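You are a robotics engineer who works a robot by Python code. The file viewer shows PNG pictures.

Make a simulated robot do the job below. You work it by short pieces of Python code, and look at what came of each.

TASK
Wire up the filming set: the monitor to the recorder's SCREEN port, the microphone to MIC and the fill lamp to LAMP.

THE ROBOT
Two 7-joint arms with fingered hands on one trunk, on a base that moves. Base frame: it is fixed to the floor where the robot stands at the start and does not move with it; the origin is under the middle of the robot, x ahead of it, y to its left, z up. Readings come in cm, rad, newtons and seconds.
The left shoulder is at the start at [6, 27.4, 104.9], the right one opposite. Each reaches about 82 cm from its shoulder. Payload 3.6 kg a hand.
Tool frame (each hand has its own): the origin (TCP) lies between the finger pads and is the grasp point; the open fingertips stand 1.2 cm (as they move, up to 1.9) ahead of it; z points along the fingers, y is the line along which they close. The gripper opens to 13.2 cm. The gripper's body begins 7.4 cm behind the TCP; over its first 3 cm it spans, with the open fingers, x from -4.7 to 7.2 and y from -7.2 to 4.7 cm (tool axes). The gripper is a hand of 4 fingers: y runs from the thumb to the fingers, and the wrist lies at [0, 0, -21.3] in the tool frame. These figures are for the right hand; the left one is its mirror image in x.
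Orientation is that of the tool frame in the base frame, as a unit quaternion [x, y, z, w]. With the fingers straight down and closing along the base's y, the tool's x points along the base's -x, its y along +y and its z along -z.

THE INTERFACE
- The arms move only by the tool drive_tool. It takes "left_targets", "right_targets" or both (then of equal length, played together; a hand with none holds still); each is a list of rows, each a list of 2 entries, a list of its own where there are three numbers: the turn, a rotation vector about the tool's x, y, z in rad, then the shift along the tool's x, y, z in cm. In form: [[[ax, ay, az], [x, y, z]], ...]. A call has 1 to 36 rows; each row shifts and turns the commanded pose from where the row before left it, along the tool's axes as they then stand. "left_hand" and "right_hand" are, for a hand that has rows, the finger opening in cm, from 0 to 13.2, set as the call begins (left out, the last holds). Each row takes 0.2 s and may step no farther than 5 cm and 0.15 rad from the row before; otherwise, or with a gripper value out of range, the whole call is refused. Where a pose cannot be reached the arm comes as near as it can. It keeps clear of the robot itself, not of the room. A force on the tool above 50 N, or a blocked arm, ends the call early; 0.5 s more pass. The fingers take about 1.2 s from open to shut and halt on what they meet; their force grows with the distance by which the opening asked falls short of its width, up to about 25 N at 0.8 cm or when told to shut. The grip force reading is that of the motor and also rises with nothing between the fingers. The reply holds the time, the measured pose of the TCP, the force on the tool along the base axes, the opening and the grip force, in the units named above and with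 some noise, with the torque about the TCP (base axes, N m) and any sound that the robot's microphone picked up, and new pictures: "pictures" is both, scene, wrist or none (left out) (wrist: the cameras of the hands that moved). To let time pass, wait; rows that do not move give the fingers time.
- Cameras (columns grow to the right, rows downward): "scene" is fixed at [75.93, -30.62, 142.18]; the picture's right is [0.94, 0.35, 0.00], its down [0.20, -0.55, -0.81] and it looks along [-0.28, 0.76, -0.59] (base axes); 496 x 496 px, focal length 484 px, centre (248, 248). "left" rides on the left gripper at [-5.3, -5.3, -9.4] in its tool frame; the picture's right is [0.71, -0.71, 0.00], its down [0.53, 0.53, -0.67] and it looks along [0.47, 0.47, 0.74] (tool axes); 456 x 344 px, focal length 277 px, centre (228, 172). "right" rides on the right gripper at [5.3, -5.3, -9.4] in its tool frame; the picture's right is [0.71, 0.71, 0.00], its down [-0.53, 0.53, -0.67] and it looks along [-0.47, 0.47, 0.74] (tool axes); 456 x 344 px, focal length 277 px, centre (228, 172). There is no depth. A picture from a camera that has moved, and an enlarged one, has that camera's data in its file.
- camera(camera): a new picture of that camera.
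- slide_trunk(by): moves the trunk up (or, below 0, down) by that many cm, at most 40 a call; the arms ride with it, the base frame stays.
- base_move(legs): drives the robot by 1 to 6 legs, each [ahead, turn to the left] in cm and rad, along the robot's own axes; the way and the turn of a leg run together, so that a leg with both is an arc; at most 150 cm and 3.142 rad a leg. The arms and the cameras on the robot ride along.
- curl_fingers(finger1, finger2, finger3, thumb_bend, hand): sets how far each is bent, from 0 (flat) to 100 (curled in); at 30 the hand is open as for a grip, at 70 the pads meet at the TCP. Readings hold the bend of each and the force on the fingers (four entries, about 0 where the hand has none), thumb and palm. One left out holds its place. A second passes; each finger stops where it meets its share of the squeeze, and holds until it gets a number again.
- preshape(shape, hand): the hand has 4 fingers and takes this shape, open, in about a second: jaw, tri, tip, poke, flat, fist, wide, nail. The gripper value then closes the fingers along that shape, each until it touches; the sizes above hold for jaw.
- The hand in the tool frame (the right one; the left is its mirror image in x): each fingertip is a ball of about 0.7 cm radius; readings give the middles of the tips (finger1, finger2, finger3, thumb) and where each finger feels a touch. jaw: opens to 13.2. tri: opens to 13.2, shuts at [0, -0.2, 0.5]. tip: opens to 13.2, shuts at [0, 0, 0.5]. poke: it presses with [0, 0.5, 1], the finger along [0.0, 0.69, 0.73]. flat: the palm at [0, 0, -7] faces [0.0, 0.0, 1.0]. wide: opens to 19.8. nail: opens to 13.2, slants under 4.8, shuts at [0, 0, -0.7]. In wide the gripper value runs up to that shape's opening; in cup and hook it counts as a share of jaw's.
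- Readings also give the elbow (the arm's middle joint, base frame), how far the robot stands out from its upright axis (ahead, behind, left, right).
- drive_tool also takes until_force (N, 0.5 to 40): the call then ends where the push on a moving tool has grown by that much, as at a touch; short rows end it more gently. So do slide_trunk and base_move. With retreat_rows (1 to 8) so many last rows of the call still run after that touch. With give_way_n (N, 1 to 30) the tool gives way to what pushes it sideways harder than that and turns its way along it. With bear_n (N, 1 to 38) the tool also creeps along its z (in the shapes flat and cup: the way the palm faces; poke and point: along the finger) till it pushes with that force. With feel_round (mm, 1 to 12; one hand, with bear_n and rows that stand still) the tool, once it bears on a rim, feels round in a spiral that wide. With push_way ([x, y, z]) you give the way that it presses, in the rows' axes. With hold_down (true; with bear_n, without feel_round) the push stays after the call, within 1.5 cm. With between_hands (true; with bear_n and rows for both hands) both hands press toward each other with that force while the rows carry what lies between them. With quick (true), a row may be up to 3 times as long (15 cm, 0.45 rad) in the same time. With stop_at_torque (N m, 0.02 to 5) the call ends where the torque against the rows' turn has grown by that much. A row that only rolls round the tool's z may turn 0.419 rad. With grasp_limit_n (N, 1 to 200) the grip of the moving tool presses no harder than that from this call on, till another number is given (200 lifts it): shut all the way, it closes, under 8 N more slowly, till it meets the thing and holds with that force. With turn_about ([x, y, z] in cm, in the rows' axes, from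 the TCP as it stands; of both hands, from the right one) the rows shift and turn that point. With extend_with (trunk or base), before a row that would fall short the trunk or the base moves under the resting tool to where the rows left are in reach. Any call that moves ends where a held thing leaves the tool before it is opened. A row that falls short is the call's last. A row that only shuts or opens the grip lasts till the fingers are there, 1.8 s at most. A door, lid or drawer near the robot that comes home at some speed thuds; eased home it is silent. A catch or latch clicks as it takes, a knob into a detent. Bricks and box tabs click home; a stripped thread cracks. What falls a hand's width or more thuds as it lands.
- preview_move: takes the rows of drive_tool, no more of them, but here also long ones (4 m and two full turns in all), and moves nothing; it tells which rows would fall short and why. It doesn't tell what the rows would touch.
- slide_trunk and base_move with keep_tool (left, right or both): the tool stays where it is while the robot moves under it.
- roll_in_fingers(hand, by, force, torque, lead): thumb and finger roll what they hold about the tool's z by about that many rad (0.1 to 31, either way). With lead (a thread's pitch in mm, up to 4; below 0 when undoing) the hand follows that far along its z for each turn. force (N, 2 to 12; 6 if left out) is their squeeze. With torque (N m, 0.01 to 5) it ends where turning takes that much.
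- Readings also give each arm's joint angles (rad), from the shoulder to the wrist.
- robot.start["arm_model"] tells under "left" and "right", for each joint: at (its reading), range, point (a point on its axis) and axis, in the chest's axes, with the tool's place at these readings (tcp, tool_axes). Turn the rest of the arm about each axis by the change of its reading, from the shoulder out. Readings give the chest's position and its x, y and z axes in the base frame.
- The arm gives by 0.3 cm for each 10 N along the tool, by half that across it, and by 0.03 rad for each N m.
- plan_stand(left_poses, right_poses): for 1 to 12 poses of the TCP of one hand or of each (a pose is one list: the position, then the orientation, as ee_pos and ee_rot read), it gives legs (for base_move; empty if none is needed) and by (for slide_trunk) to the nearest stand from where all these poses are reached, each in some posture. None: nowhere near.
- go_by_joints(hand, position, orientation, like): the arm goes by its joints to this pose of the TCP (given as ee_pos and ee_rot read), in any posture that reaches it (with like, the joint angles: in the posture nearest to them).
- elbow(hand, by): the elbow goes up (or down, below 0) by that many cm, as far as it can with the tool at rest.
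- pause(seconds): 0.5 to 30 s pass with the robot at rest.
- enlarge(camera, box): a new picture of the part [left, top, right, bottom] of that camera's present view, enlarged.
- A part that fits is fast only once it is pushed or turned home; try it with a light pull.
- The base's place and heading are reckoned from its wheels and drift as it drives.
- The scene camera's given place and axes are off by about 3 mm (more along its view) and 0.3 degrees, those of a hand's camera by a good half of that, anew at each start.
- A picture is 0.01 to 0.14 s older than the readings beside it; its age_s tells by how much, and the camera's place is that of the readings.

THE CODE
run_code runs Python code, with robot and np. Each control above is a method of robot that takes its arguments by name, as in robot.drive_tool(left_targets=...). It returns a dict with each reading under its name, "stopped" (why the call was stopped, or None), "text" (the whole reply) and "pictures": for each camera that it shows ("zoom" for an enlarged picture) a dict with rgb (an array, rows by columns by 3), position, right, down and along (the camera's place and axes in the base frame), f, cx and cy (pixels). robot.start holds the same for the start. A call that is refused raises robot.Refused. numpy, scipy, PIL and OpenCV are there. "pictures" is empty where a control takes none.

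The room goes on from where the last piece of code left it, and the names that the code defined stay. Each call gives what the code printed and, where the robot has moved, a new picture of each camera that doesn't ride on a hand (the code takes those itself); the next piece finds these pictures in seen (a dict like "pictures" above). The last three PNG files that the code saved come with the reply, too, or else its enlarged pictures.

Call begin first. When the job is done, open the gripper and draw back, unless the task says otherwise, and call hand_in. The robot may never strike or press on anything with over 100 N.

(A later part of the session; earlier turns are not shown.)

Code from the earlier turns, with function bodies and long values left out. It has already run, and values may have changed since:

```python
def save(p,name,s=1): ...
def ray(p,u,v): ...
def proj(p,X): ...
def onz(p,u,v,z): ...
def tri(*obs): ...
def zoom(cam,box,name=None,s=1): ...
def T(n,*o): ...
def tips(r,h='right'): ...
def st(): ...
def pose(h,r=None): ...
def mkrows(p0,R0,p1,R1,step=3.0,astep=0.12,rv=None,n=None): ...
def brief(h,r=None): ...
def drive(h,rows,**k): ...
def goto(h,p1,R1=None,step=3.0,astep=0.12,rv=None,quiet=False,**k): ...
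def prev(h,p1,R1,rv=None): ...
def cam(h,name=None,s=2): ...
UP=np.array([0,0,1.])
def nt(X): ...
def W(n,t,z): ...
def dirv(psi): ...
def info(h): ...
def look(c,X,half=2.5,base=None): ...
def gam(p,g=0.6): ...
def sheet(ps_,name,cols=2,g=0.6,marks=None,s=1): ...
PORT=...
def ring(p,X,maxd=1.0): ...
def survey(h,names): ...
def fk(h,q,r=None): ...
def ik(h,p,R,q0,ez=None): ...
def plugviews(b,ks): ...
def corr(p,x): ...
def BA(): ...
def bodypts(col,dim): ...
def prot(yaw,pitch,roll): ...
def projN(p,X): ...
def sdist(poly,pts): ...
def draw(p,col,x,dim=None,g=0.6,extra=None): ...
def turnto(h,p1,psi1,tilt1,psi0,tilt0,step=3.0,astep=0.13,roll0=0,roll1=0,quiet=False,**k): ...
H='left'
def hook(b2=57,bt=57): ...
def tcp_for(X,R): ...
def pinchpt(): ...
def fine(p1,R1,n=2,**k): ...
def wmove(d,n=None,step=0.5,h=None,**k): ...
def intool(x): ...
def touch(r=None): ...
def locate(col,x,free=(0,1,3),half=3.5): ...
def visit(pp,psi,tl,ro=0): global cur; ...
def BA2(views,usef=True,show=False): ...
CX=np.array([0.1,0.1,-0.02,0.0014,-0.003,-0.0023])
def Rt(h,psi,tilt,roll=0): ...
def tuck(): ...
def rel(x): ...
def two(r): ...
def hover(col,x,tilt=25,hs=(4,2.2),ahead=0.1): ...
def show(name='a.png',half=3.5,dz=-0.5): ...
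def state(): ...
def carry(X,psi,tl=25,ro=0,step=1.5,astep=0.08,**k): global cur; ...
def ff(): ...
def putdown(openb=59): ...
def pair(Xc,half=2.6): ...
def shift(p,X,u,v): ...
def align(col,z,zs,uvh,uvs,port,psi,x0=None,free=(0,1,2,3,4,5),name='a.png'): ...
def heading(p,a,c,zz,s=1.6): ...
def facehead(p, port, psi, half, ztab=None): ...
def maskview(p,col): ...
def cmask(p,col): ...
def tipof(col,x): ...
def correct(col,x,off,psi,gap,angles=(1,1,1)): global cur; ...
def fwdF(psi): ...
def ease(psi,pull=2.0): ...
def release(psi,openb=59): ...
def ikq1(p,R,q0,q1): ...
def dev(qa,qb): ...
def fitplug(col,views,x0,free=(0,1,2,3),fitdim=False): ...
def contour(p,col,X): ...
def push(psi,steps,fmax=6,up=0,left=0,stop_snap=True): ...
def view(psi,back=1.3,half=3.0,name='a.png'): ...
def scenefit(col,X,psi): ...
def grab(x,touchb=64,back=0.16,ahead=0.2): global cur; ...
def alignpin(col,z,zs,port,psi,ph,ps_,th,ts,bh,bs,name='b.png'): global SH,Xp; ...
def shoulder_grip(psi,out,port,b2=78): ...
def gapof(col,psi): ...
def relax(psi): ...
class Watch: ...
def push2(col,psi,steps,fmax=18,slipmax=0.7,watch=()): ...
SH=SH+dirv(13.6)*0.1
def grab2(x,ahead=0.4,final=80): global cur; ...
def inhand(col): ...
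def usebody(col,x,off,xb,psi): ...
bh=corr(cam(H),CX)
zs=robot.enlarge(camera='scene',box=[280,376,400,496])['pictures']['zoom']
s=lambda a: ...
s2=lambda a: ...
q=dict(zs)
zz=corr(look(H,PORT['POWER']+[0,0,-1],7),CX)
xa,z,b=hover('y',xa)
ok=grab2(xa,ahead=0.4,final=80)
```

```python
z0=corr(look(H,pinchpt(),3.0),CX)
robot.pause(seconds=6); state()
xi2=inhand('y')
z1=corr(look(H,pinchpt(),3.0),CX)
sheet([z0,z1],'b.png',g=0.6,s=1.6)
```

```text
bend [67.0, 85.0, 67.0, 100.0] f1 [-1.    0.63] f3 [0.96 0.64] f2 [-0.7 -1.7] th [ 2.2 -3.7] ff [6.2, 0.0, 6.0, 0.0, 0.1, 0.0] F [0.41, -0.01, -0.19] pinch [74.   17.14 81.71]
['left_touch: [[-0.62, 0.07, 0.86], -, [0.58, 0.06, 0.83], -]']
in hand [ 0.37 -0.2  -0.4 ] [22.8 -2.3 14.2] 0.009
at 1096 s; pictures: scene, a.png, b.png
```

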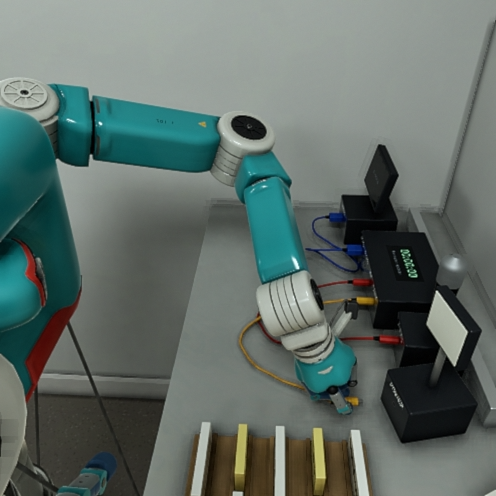

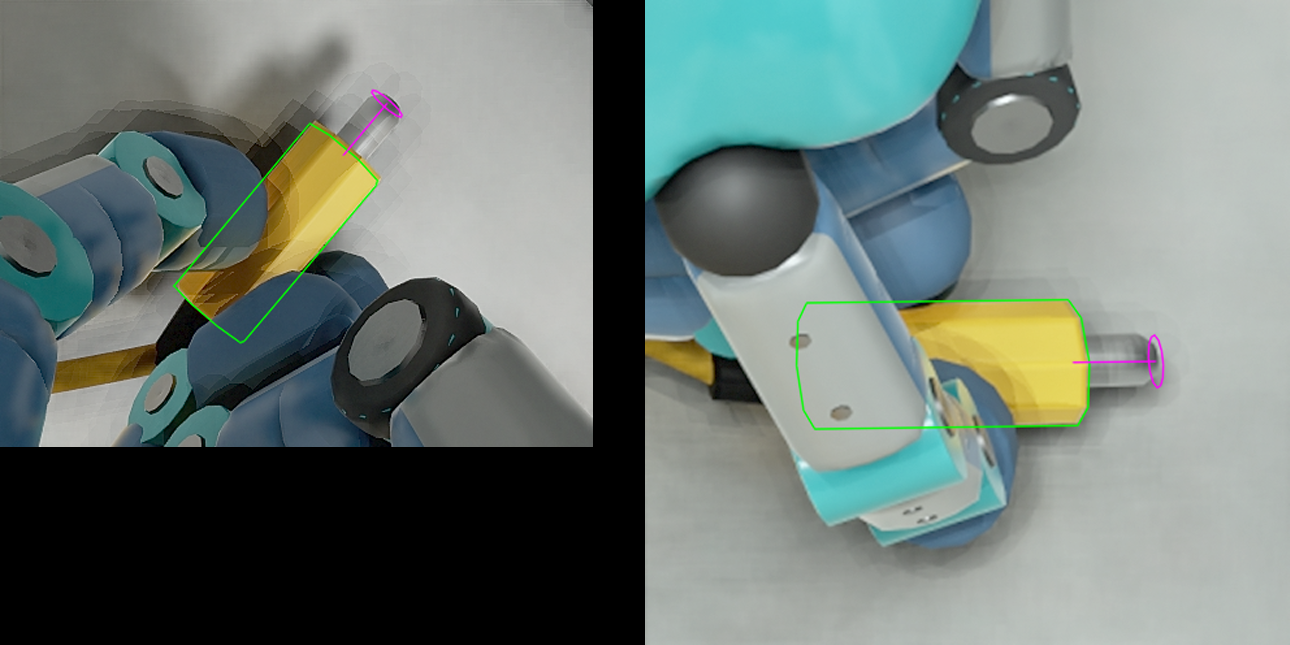

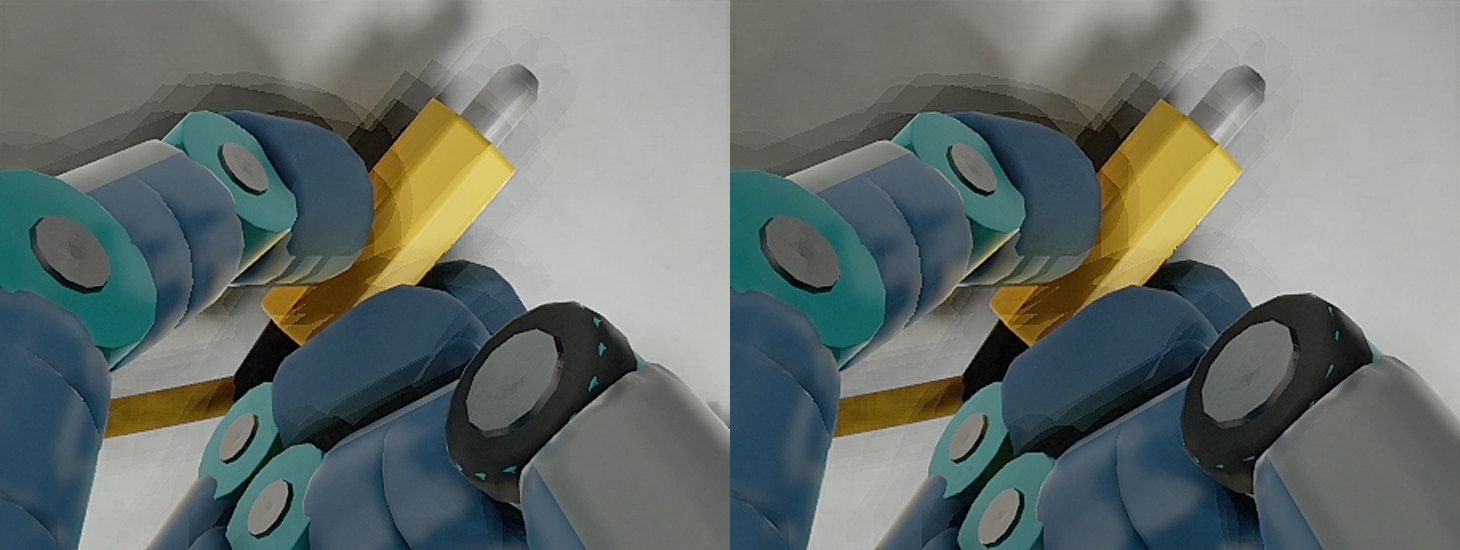

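```python
psi=29.8
wmove([0,0,84.4-pinchpt()[2]],step=0.25); state()
if ff()>2:
    carry(PORT['POWER']-4.9*dirv(psi)+UP*0.45,psi+0.8,step=0.3,astep=0.015); robot.pause(seconds=0.6); state(); info(H)
    Xp=PORT['POWER'].copy()
    b,z,zs=view(psi,2.0,3.2)
```

```text
bend [67.0, 85.0, 67.0, 100.0] f1 [-1.    0.63] f3 [0.96 0.64] f2 [-0.7 -1.7] th [ 2.2 -3.7] ff [6.1, 0.0, 5.9, 0.0, 0.0, 0.0] F [0.14, -0.1, 0.21] pinch [73.98 17.22 84.58]
['left_touch: [[-0.57, 0.1, 0.85], -, [0.61, 0.09, 0.76], -]']
stop None err [-0.06 -0.09 -0.21] 0.008 F [0.13, -0.23, -0.13]
left nt [77.41 -8.67 84.58] elbow [ 59.7  16.1 110.7] q [1.311, 0.517, -1.426, 1.567, -2.218, 1.379, 1.672]
bend [67.0, 84.0, 68.0, 100.0] f1 [-1.    0.63] f3 [0.96 0.64] f2 [-0.6 -1.6] th [ 2.2 -3.7] ff [6.0, 0.0, 5.9, 0.1, 0.1, 0.0]
bend [67.0, 84.0, 68.0, 100.0] f1 [-1.    0.63] f3 [0.96 0.64] f2 [-0.7 -1.6] th [ 2.2 -3.7] ff [6.0, 0.0, 5.8, 0.0, 0.1, 0.1] F [-0.17, 0.12, -0.12] pinch [76.72 14.45 84.16]
['left_touch: [[-0.62, 0.1, 0.81], -, [0.61, 0.16, 0.78], -]']
left nt [77.41 -8.65 84.57] elbow [ 59.7  16.1 110.7] q [1.311, 0.517, -1.426, 1.567, -2.218, 1.379, 1.672]
at 1104 s; pictures: scene, a.png
```

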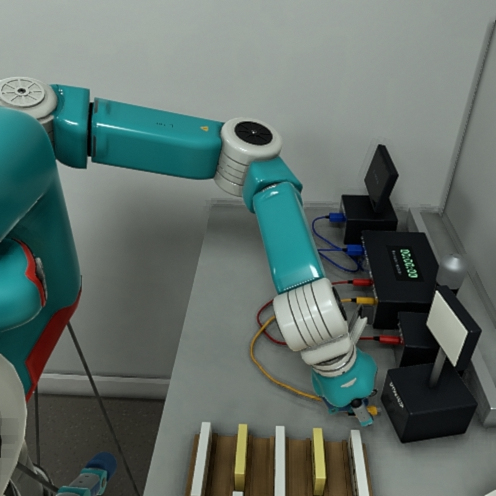

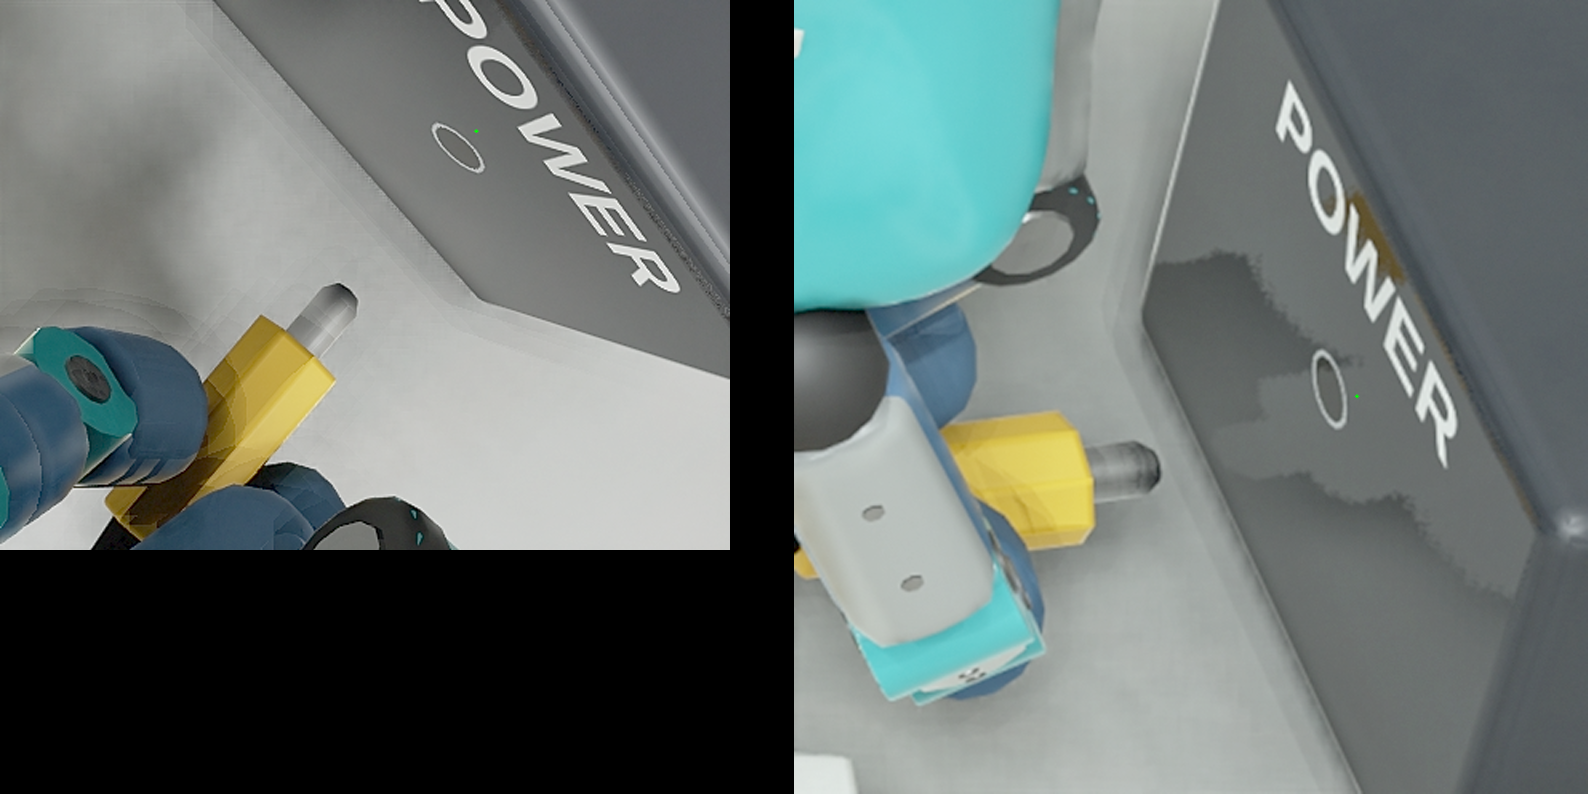

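```python
print(facehead(corr(b,CX),'POWER',psi,(-4.2,4.2)))
x,off,xb,offb=alignpin('y',z,zs,'POWER',psi,(458,148),(1330,390),(347,295),(1155,466),(296,349),(1076,476)); print(x,xb,Xp)
```

```text
(np.float64(30.09), np.float64(-0.13), np.float64(0.006), 24)
picked: off [-1.96 -0.31 -0.38] yaw 27.5 pitch 0.9 pin 0.86 [0.02, 0.02] [0.04, 0.04] SH [0.162 0.187 0.164]
body fit: off [-1.93 -0.29 -0.41] [29.7 -1.3 17.9] 0.006 rel [ 0.42 -0.21 -0.58]
[77.129 14.518 83.514 27.497  0.923  0.   ] [77.191 14.479 83.577 29.681 -1.329 17.913] [80.778 16.859 83.935]
at 1104 s; pictures: b.png
```

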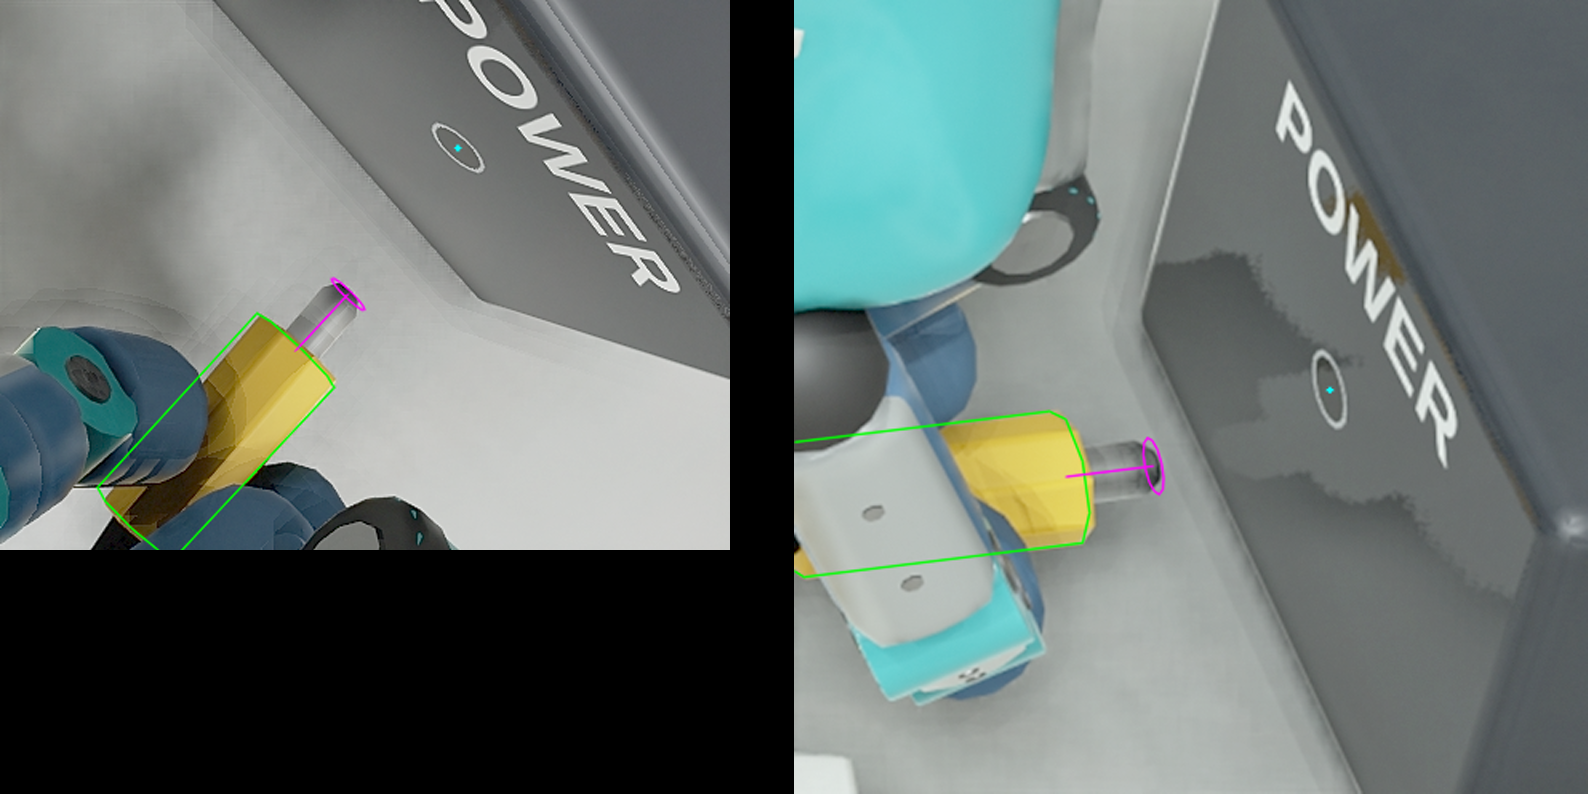

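```python
psi=30.0
x1=correct('y',usebody('y',x,off,xb,psi),off,psi,0.4,angles=(0,0,0)); state()
b,z,zs=view(psi,1.2,2.6)
```

```text
bend [67.0, 85.0, 68.0, 100.0] f1 [-1.    0.63] f3 [0.96 0.64] f2 [-0.7 -1.7] th [ 2.2 -3.7] ff [6.0, 0.1, 5.9, 0.0, 0.0, 0.0] F [0.14, 0.25, 0.09] pinch [77.86 15.54 84.48]
['left_touch: [[-0.53, 0.1, 0.81], -, [0.59, 0.12, 0.87], -]']
at 1107 s; pictures: scene, a.png
```

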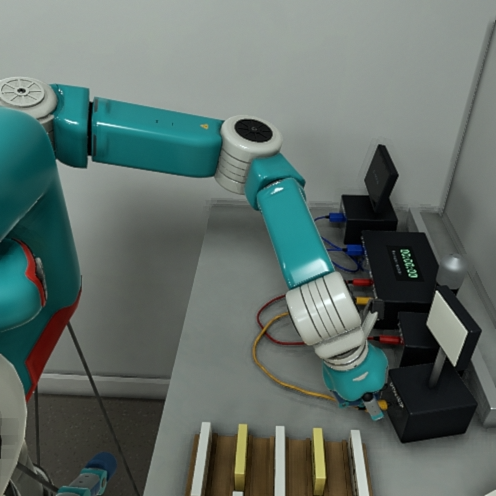

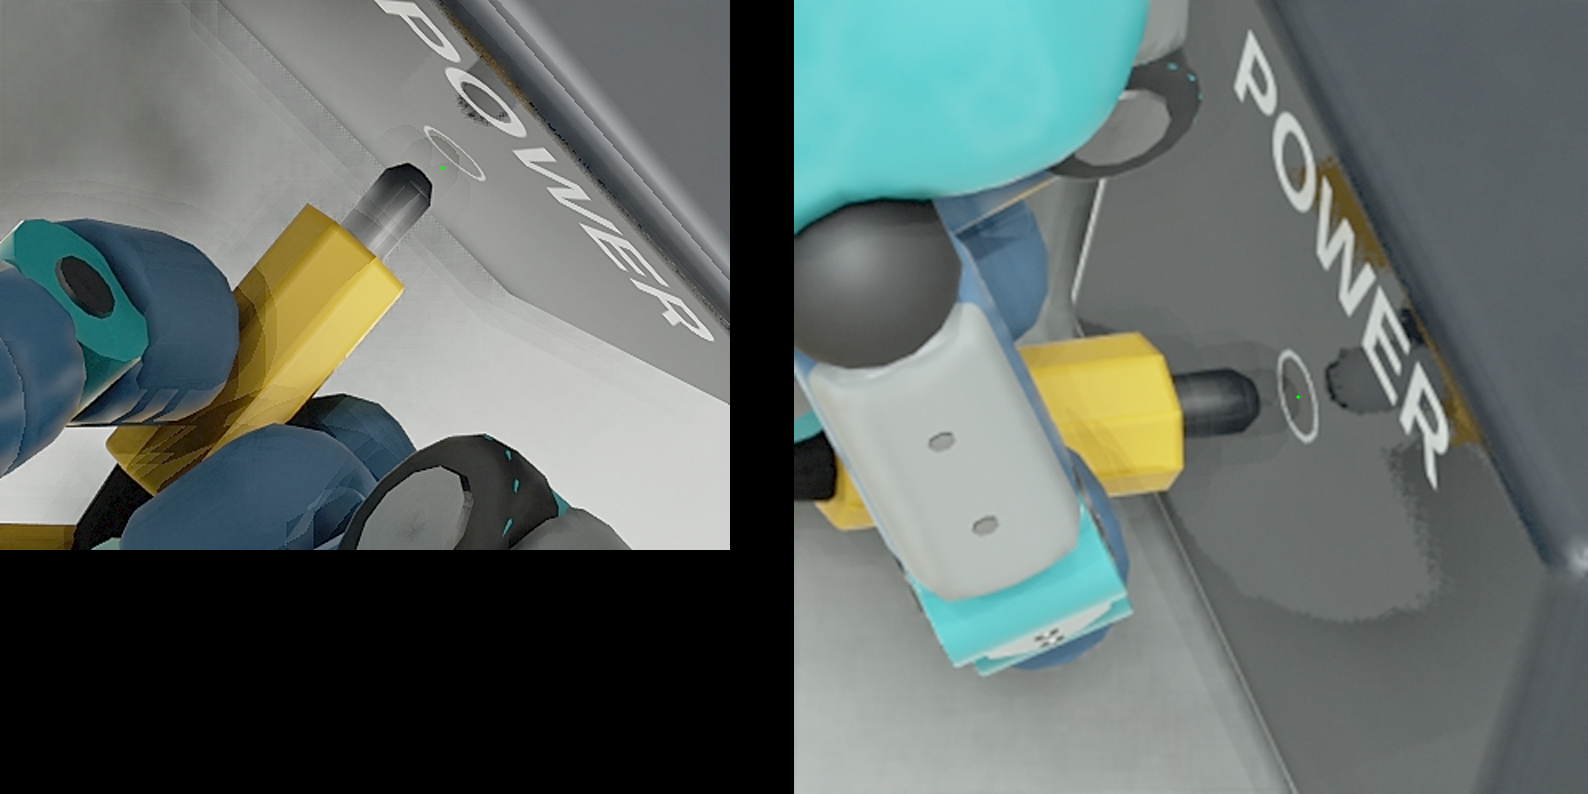

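```python
x,off,xb,offb=alignpin('y',z,zs,'POWER',psi,(454,153),(1297,396),(419,175),(1253,398),(358,244),(1165,407)); print(x,xb,Xp)
```

```text
picked: off [-0.35  0.09 -0.07] yaw 28.3 pitch -2.2 pin 0.83 [0.01, 0.01] [0.04, 0.04] SH [0.312 0.234 0.215]
body fit: off [-0.33  0.1  -0.08] [29.3 -1.4 17.8] 0.009 rel [ 0.65 -0.18 -0.57]
[78.483 15.737 83.954 28.281 -2.248  0.   ] [78.518 15.715 83.915 29.34  -1.414 17.841] [80.921 16.954 83.935]
at 1107 s; pictures: b.png
```

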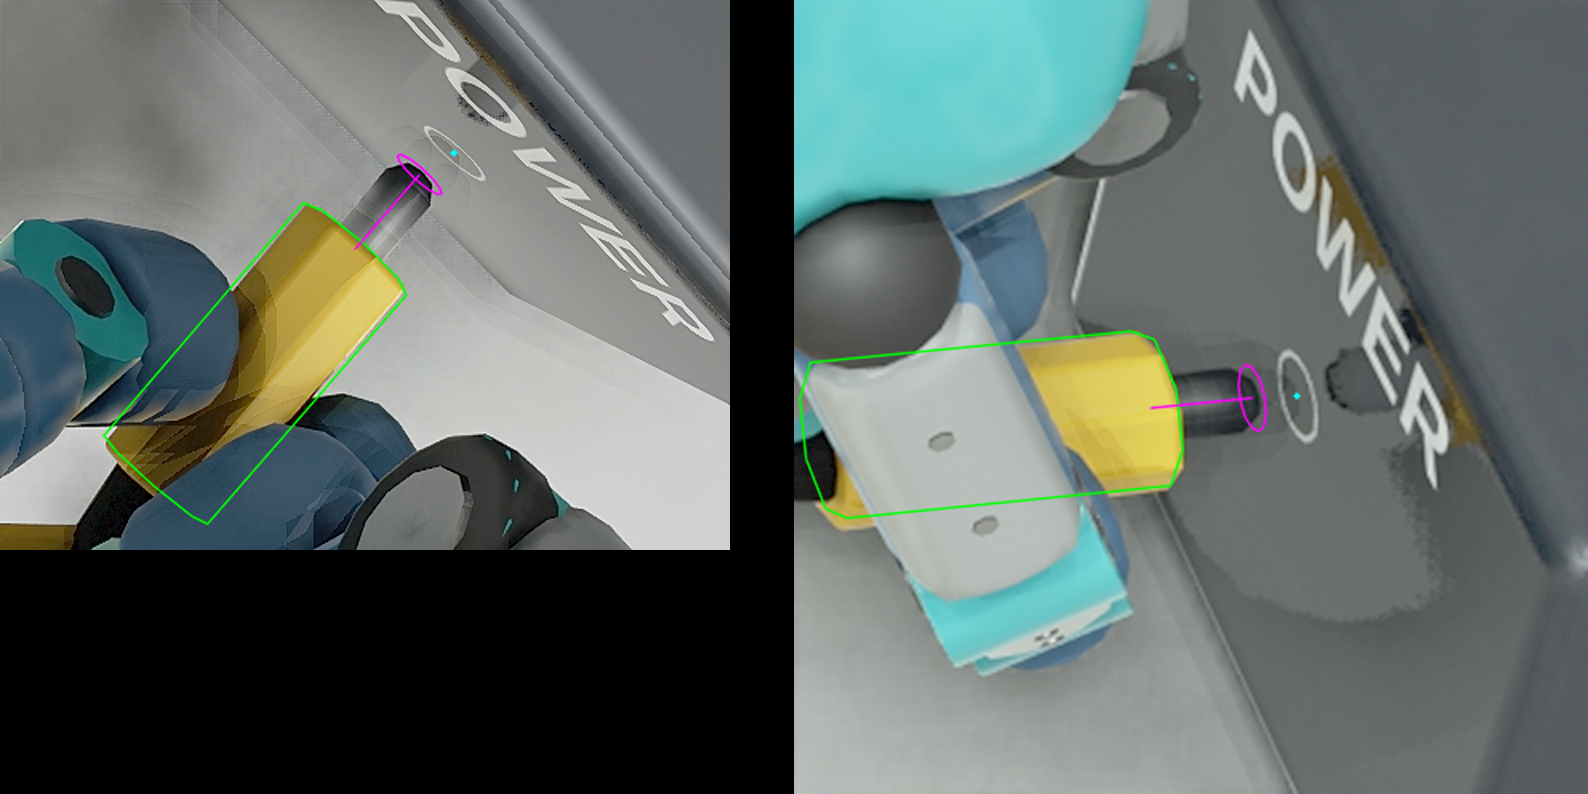

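```python
d=dirv(psi); l=np.cross(UP,d)
wmove(-l*0.06+UP*0.05+d*0.18,step=0.1); robot.pause(seconds=0.7); state()
b,z,zs=view(psi,1.2,2.6)
```

```text
bend [67.0, 85.0, 68.0, 100.0] f1 [-1.    0.63] f3 [0.96 0.64] f2 [-0.7 -1.7] th [ 2.2 -3.7] ff [6.1, 0.0, 6.0, 0.0, 0.0, 0.1] F [-0.31, -0.2, 0.1] pinch [78.19 15.7  84.62]
['left_touch: [[-0.6, 0.12, 0.83], -, [0.61, 0.11, 0.77], -]']
at 1109 s; pictures: scene, a.png
```

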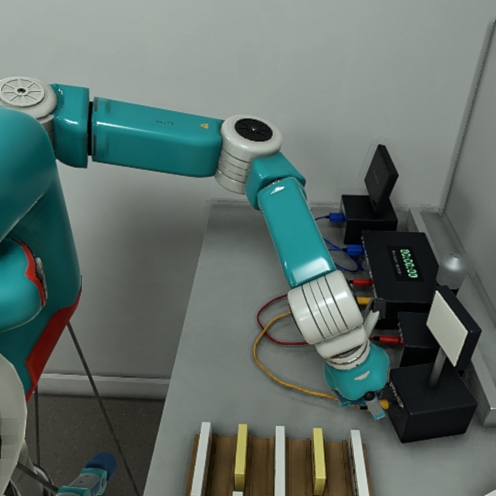

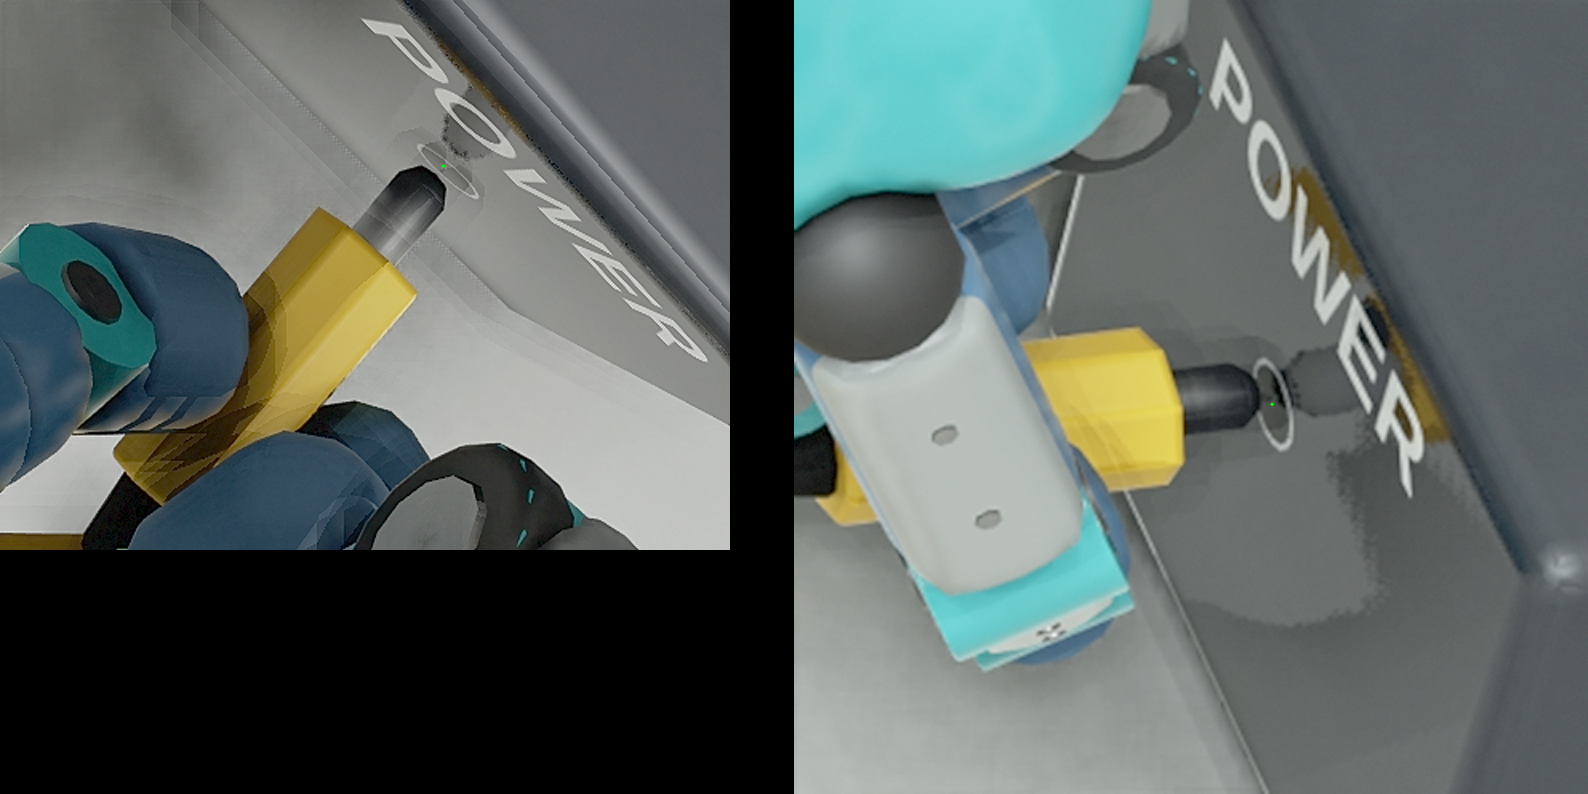

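```python
x,off,xb,offb=alignpin('y',z,zs,'POWER',psi,(447,169),(1274,404),(433,178),(1253,394),(371,248),(1165,403))
wl=Watch([415,280,495,360])
if abs(off[1])<0.14 and abs(off[2])<0.14:
    sn=push(psi,[0.12]*4,fmax=3.5,left=-off[1]*0.7,up=-off[2]*0.7)
    b,z,zs=view(psi,1.2,2.6); print(wl.moved(), gapof('y',psi))
```

```text
picked: off [-0.16  0.08  0.07] yaw 28.3 pitch -2.2 pin 0.83 [0.0, 0.0] [0.03, 0.03] SH [0.329 0.205 0.193]
body fit: off [-0.15  0.09  0.07] [29.3 -1.5 17.3] 0.01 rel [ 0.48 -0.21 -0.56]
0.12 F [-0.5  0.4 -0.2] fwd -3.09 [6.0, 0.1, 5.8, 0.0, 0.1, 0.0] None []
0.24 F [-0.9 -0.3  0.4] fwd -2.86 [5.9, 0.0, 6.2, 0.0, 0.0, 0.1] None []
0.36 F [-1.5  0.1  0.6] fwd -2.83 [6.0, 0.1, 6.0, 0.1, 0.1, 0.0] None []
0.48 F [-2.6  0.1 -0.2] fwd -2.72 [6.1, 0.1, 6.2, 0.0, 0.0, 0.0] None []
['left_touch: [[-0.63, 0.14, 0.78], -, [0.64, 0.12, 0.85], -]']
(array([0., 0.]), 1.0) 0.58
at 1114 s; pictures: scene, b.png, a.png
```

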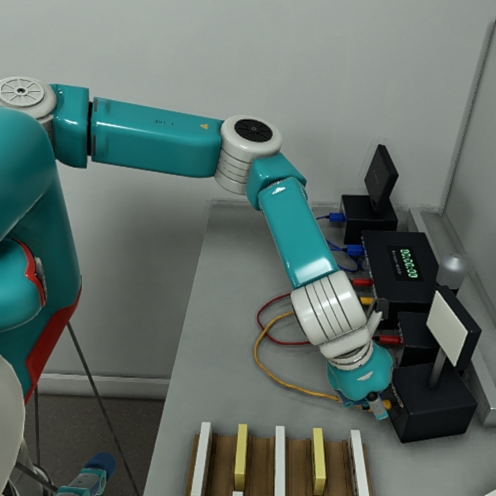

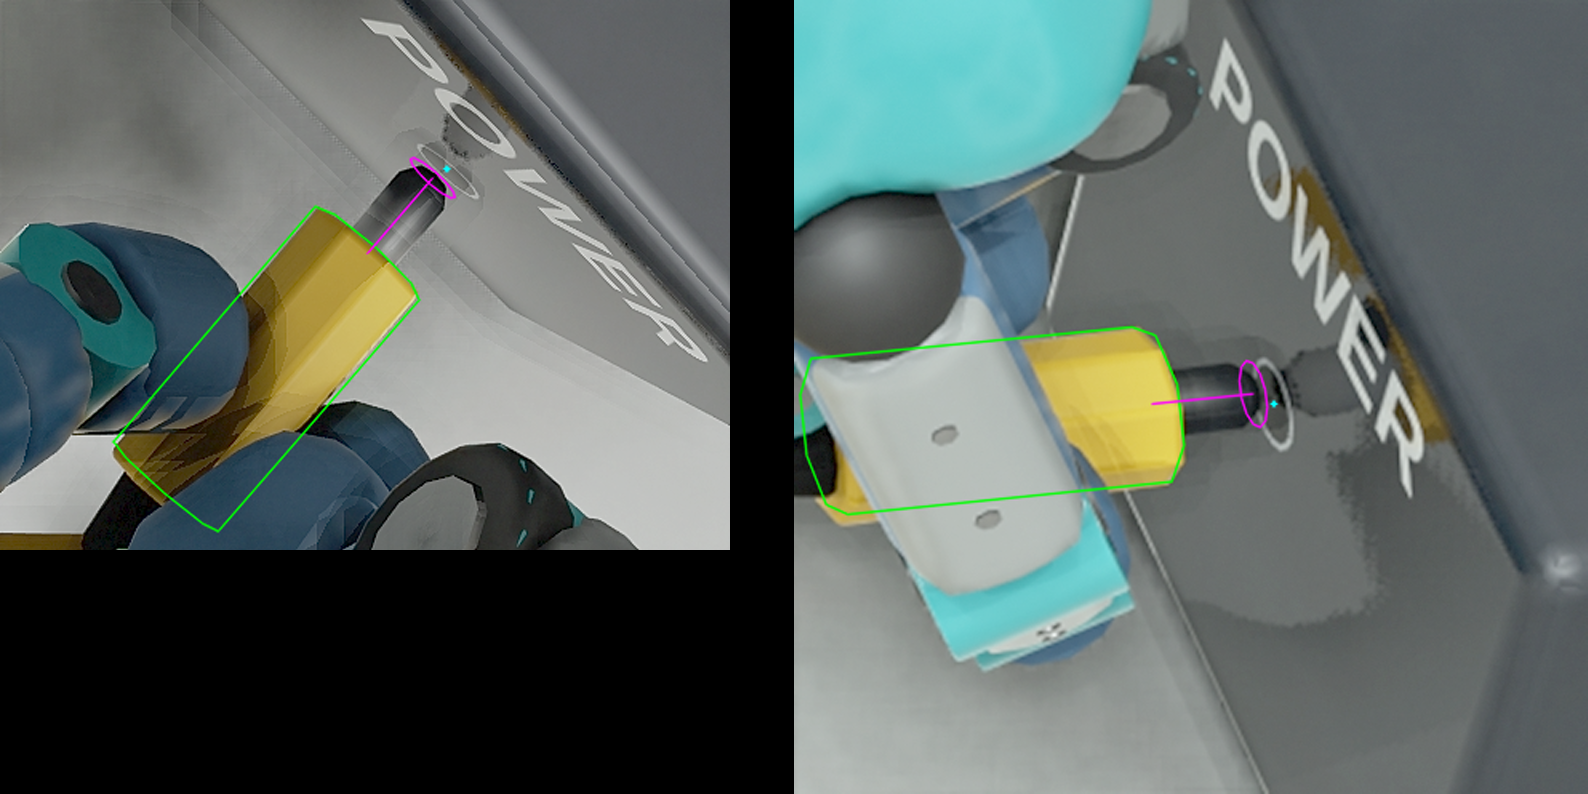

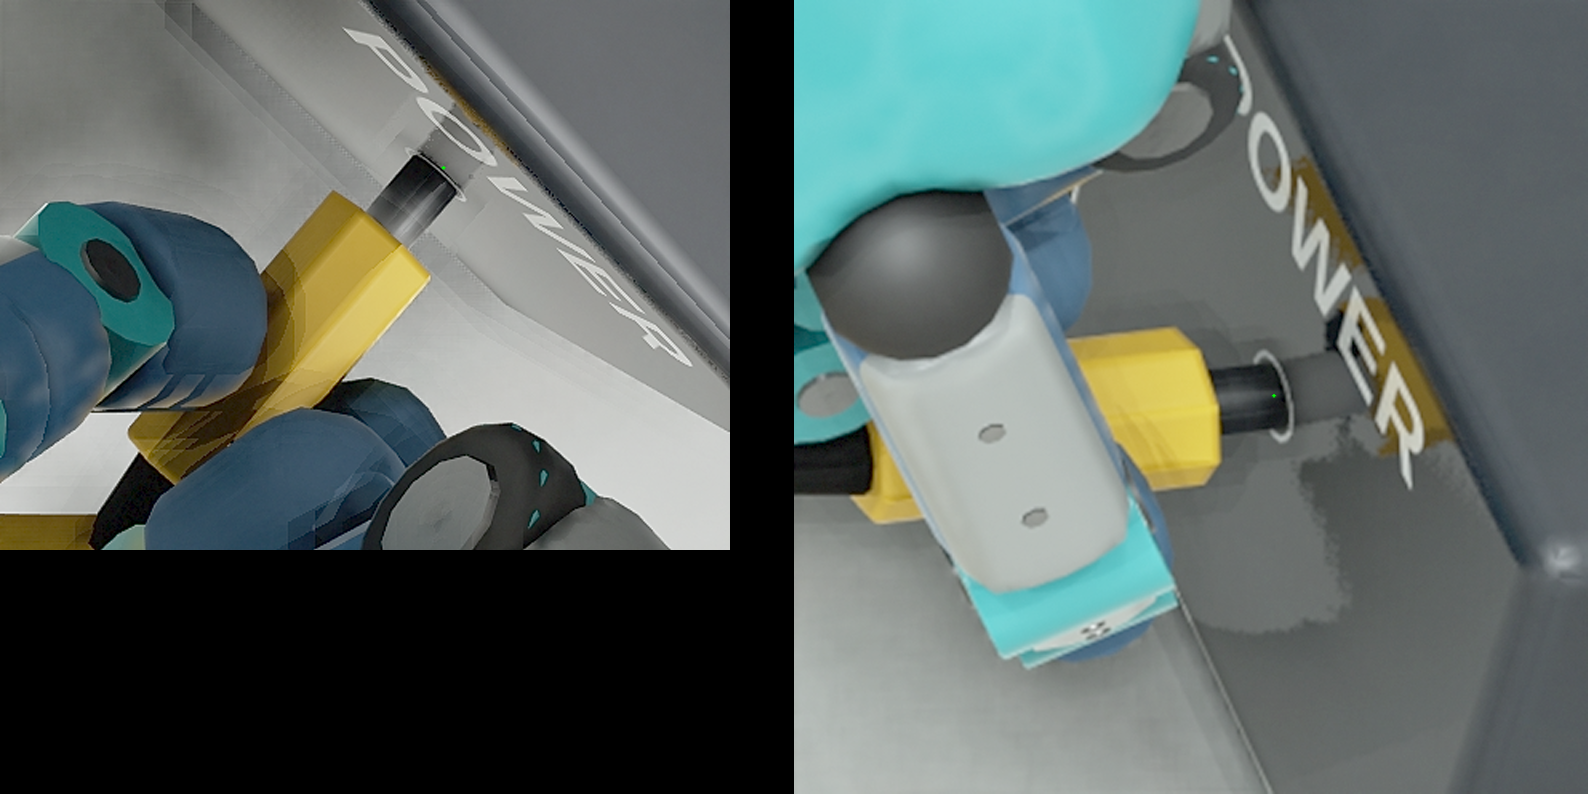

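```python
sn=push2('y',psi,[0.1]*6,fmax=5.8,slipmax=0.3,watch=[wl])
b,z,zs=view(psi,1.4,2.8)
```

```text
gap 0.58
0.1 F [-3.2  0.4 -0.1] fwd -2.63 [6.3, 0.0, 6.2, 0.1, 0.0, 0.1] None []
['left_touch: [[-0.59, 0.14, 0.82], -, [0.59, 0.13, 0.8], -]']
     gap 0.53 slip 0.04 [([0.0, 0.0], 1.0)]
0.1 F [-4.2  0.3  0.1] fwd -2.64 [6.5, 0.1, 6.1, 0.0, 0.0, 0.0] None []
['left_touch: [[-0.59, 0.08, 0.78], -, [0.59, 0.09, 0.82], -]']
     gap 0.45 slip -0.05 [([0.0, 0.0], 1.0)]
0.1 F [-4.3  0.4  0.3] fwd -2.63 [6.2, 0.0, 6.2, 0.0, 0.0, 0.0] None []
['left_touch: [[-0.64, 0.09, 0.83], -, [0.62, 0.03, 0.83], -]']
     gap 0.44 slip -0.05 [([0.0, 0.0], 1.0)]
0.1 F [-5.6  0.6  0.3] fwd -2.45 [6.7, 0.0, 6.1, 0.0, 0.0, 0.0] None []
['left_touch: [[-0.58, 0.13, 0.79], -, [0.58, 0.06, 0.84], -]']
     gap 0.4 slip 0.09 [([0.0, 0.0], 1.0)]
0.1 F [-5.4  0.1  0.5] fwd -2.4 [6.5, 0.0, 6.3, 0.0, 0.0, 0.0] None []
['left_touch: [[-0.65, 0.12, 0.87], -, [0.62, 0.15, 0.82], -]']
     gap 0.37 slip 0.1 [([0.0, 0.0], 1.0)]
0.1 F [-5.7  0.4  1. ] fwd -2.19 [6.4, 0.1, 6.1, 0.1, 0.1, 0.0] None []
['left_touch: [[-0.63, 0.12, 0.78], -, [0.56, 0.09, 0.81], -]']
     gap 0.37 slip 0.32 [([0.0, 0.0], 1.0)]
at 1120 s; pictures: scene, a.png
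```

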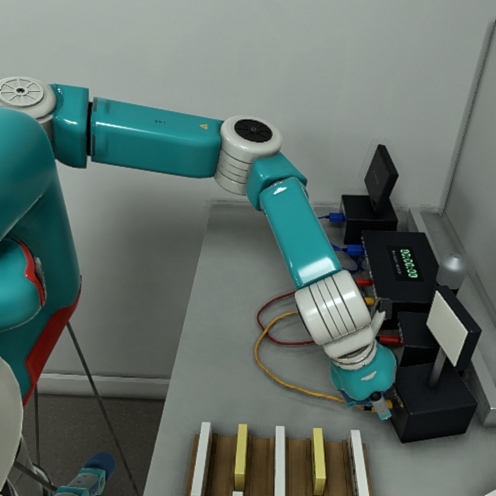

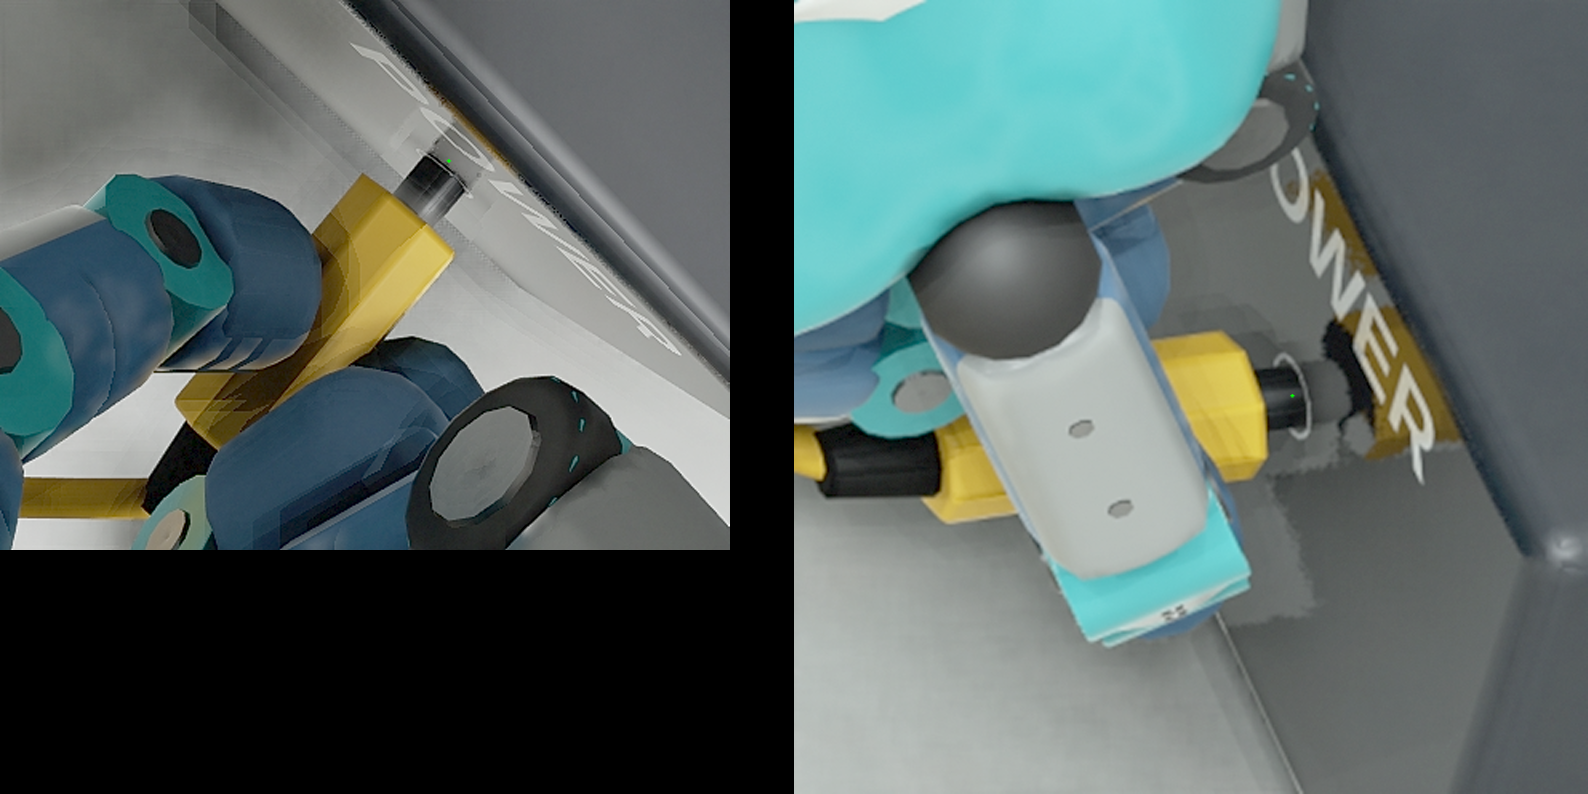

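```python
wmove(-d*0.2,step=0.1); state(); print(fwdF(psi))
for bb in [64,61]: robot.curl_fingers(finger1=bb,finger3=bb,hand=H); state()
wmove(-d*0.6+UP*0.8,step=0.3); state()
g=gapof('y',psi); print('gap',g)
R1=Rt(H,psi,25); X=Xp-d*(0.45+2.9+0.85); X[2]=PORT['POWER'][2]
fine(tcp_for(X+UP*2,R1),R1,step=0.6); cur=(psi,25,0); robot.pause(seconds=0.5); state()
b,z,zs=view(psi,2.2,3.6); print(gapof('y',psi))
```

```text
bend [68.0, 85.0, 68.0, 100.0] f1 [-1.    0.63] f3 [0.86 0.58] f2 [-0.6 -1.7] th [ 2.2 -3.7] ff [6.0, 0.0, 6.0, 0.0, 0.0, 0.0] F [-2.46, -1.54, 0.6] pinch [78.94 15.94 84.61]
['left_touch: [[-0.52, 0.09, 0.75], -, [0.53, 0.15, 0.76], -]']
-2.900422493309719
bend [64.0, 85.0, 64.0, 100.0] f1 [-1.65  0.56] f3 [1.63 0.43] f2 [-0.6 -1.7] th [ 2.2 -3.7] ff [0.0, 0.1, 0.1, 0.1, 0.1, 0.2] F [-0.02, 0.05, 0.26] pinch [79.   15.97 84.55]
[]
bend [61.0, 84.0, 61.0, 100.0] f1 [-2.16  0.65] f3 [2.1  0.53] f2 [-0.6 -1.7] th [ 2.2 -3.7] ff [0.1, 0.1, 0.0, 0.0, 0.1, 0.0] F [0.06, 0.12, -0.03] pinch [79.   15.98 84.55]
[]
bend [61.0, 84.0, 61.0, 100.0] f1 [-2.16  0.65] f3 [2.1  0.53] f2 [-0.7 -1.6] th [ 2.2 -3.7] ff [0.0, 0.0, 0.0, 0.0, 0.0, 0.1] F [0.36, 0.14, 0.08] pinch [78.53 15.68 85.29]
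[]
gap 0.37
bend [61.0, 84.0, 61.0, 100.0] f1 [-2.16  0.65] f3 [2.1  0.53] f2 [-0.7 -1.7] th [ 2.2 -3.7] ff [0.1, 0.1, 0.1, 0.0, 0.0, 0.0] F [-0.25, 0.38, -0.36] pinch [77.32 14.81 86.01]
[]
0.37
at 1130 s; pictures: scene, a.png
```

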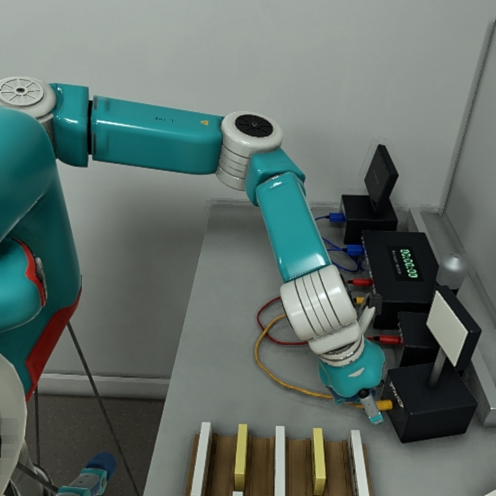

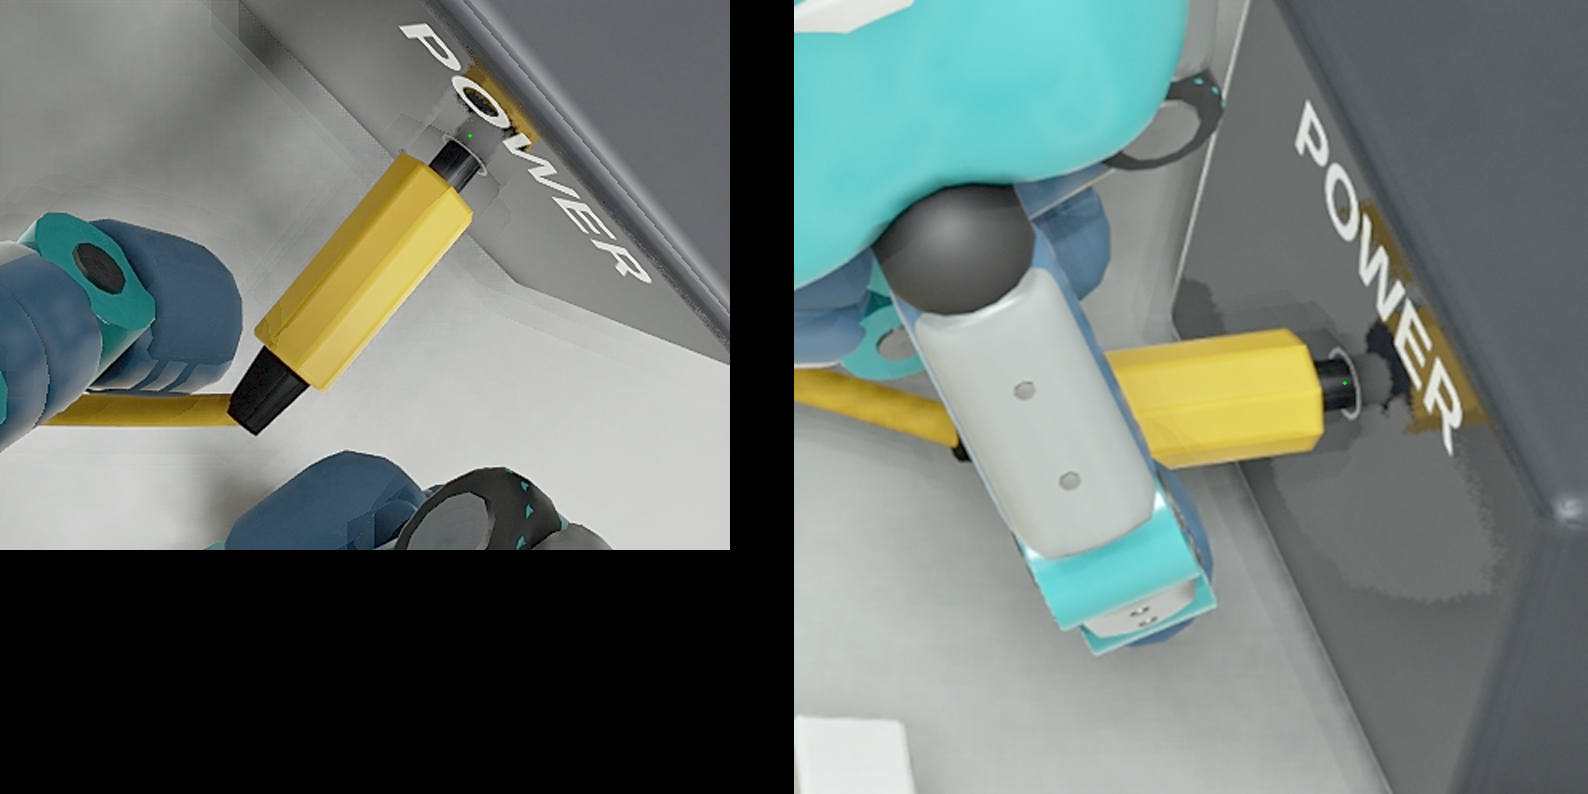

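```python
Xo=Xp.copy(); Xp=onz(z,464/1.6,155/1.6,PORT['POWER'][2]); q,SH=shift(zs,Xp,(1345-794)/1.6,384/1.6); print(Xp,Xo,SH)
xx,_,e=fitplug('y',[z,q],np.r_[Xp-d*(0.40+1.45),psi,0,0],free=(0,1,2,3,4,5)); print(xx,e,rel(xx))
X=xx[:3]-prot(*xx[3:6]).apply([1.45+0.72,0,0]); print(X, Xp-d*(0.40+2.9+0.72))
X[2]=PORT['POWER'][2]
r=goto(H,tcp_for(X+UP*0.1,R1),R1,step=0.25,until_force=2); state()
fine(tcp_for(X,R1),R1,n=1,step=0.2); state()
b,z,zs=view(psi,2.4,3.8); print(gapof('y',psi))
```

```text
[80.811 16.718 83.935] [80.951 16.916 83.935] [0.194 0.098 0.095]
[79.092 15.765 83.959 29.069  0.382 15.934] 0.0074071015910710655 [ 2.01 -0.06 -2.05]
[77.196 14.71  83.944] [77.33  14.708 83.935]
left pos [77.04 14.82 84.37] x [ 0.505 -0.863  0.004] z [ 0.369  0.212 -0.905] F [0.2, 0.1, -0.5] w 3.78 ff [0.0, 0.1, 0.0, 0.1, 0.0, 0.0] stop None
   err [ 0.01  0.2  -0.07] 0.008
bend [61.0, 85.0, 61.0, 100.0] f1 [-2.16  0.65] f3 [2.1  0.53] f2 [-0.6 -1.6] th [ 2.2 -3.7] ff [0.1, 0.0, 0.0, 0.1, 0.1, 0.0] F [0.26, -0.16, 0.25] pinch [77.21 14.92 83.94]
[]
bend [61.0, 84.0, 61.0, 100.0] f1 [-2.16  0.65] f3 [2.1  0.53] f2 [-0.7 -1.7] th [ 2.2 -3.7] ff [0.0, 0.1, 0.0, 0.0, 0.0, 0.0] F [0.1, -0.09, -0.26] pinch [77.2  14.64 83.95]
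[]
0.37
at 1135 s; pictures: scene, a.png
```

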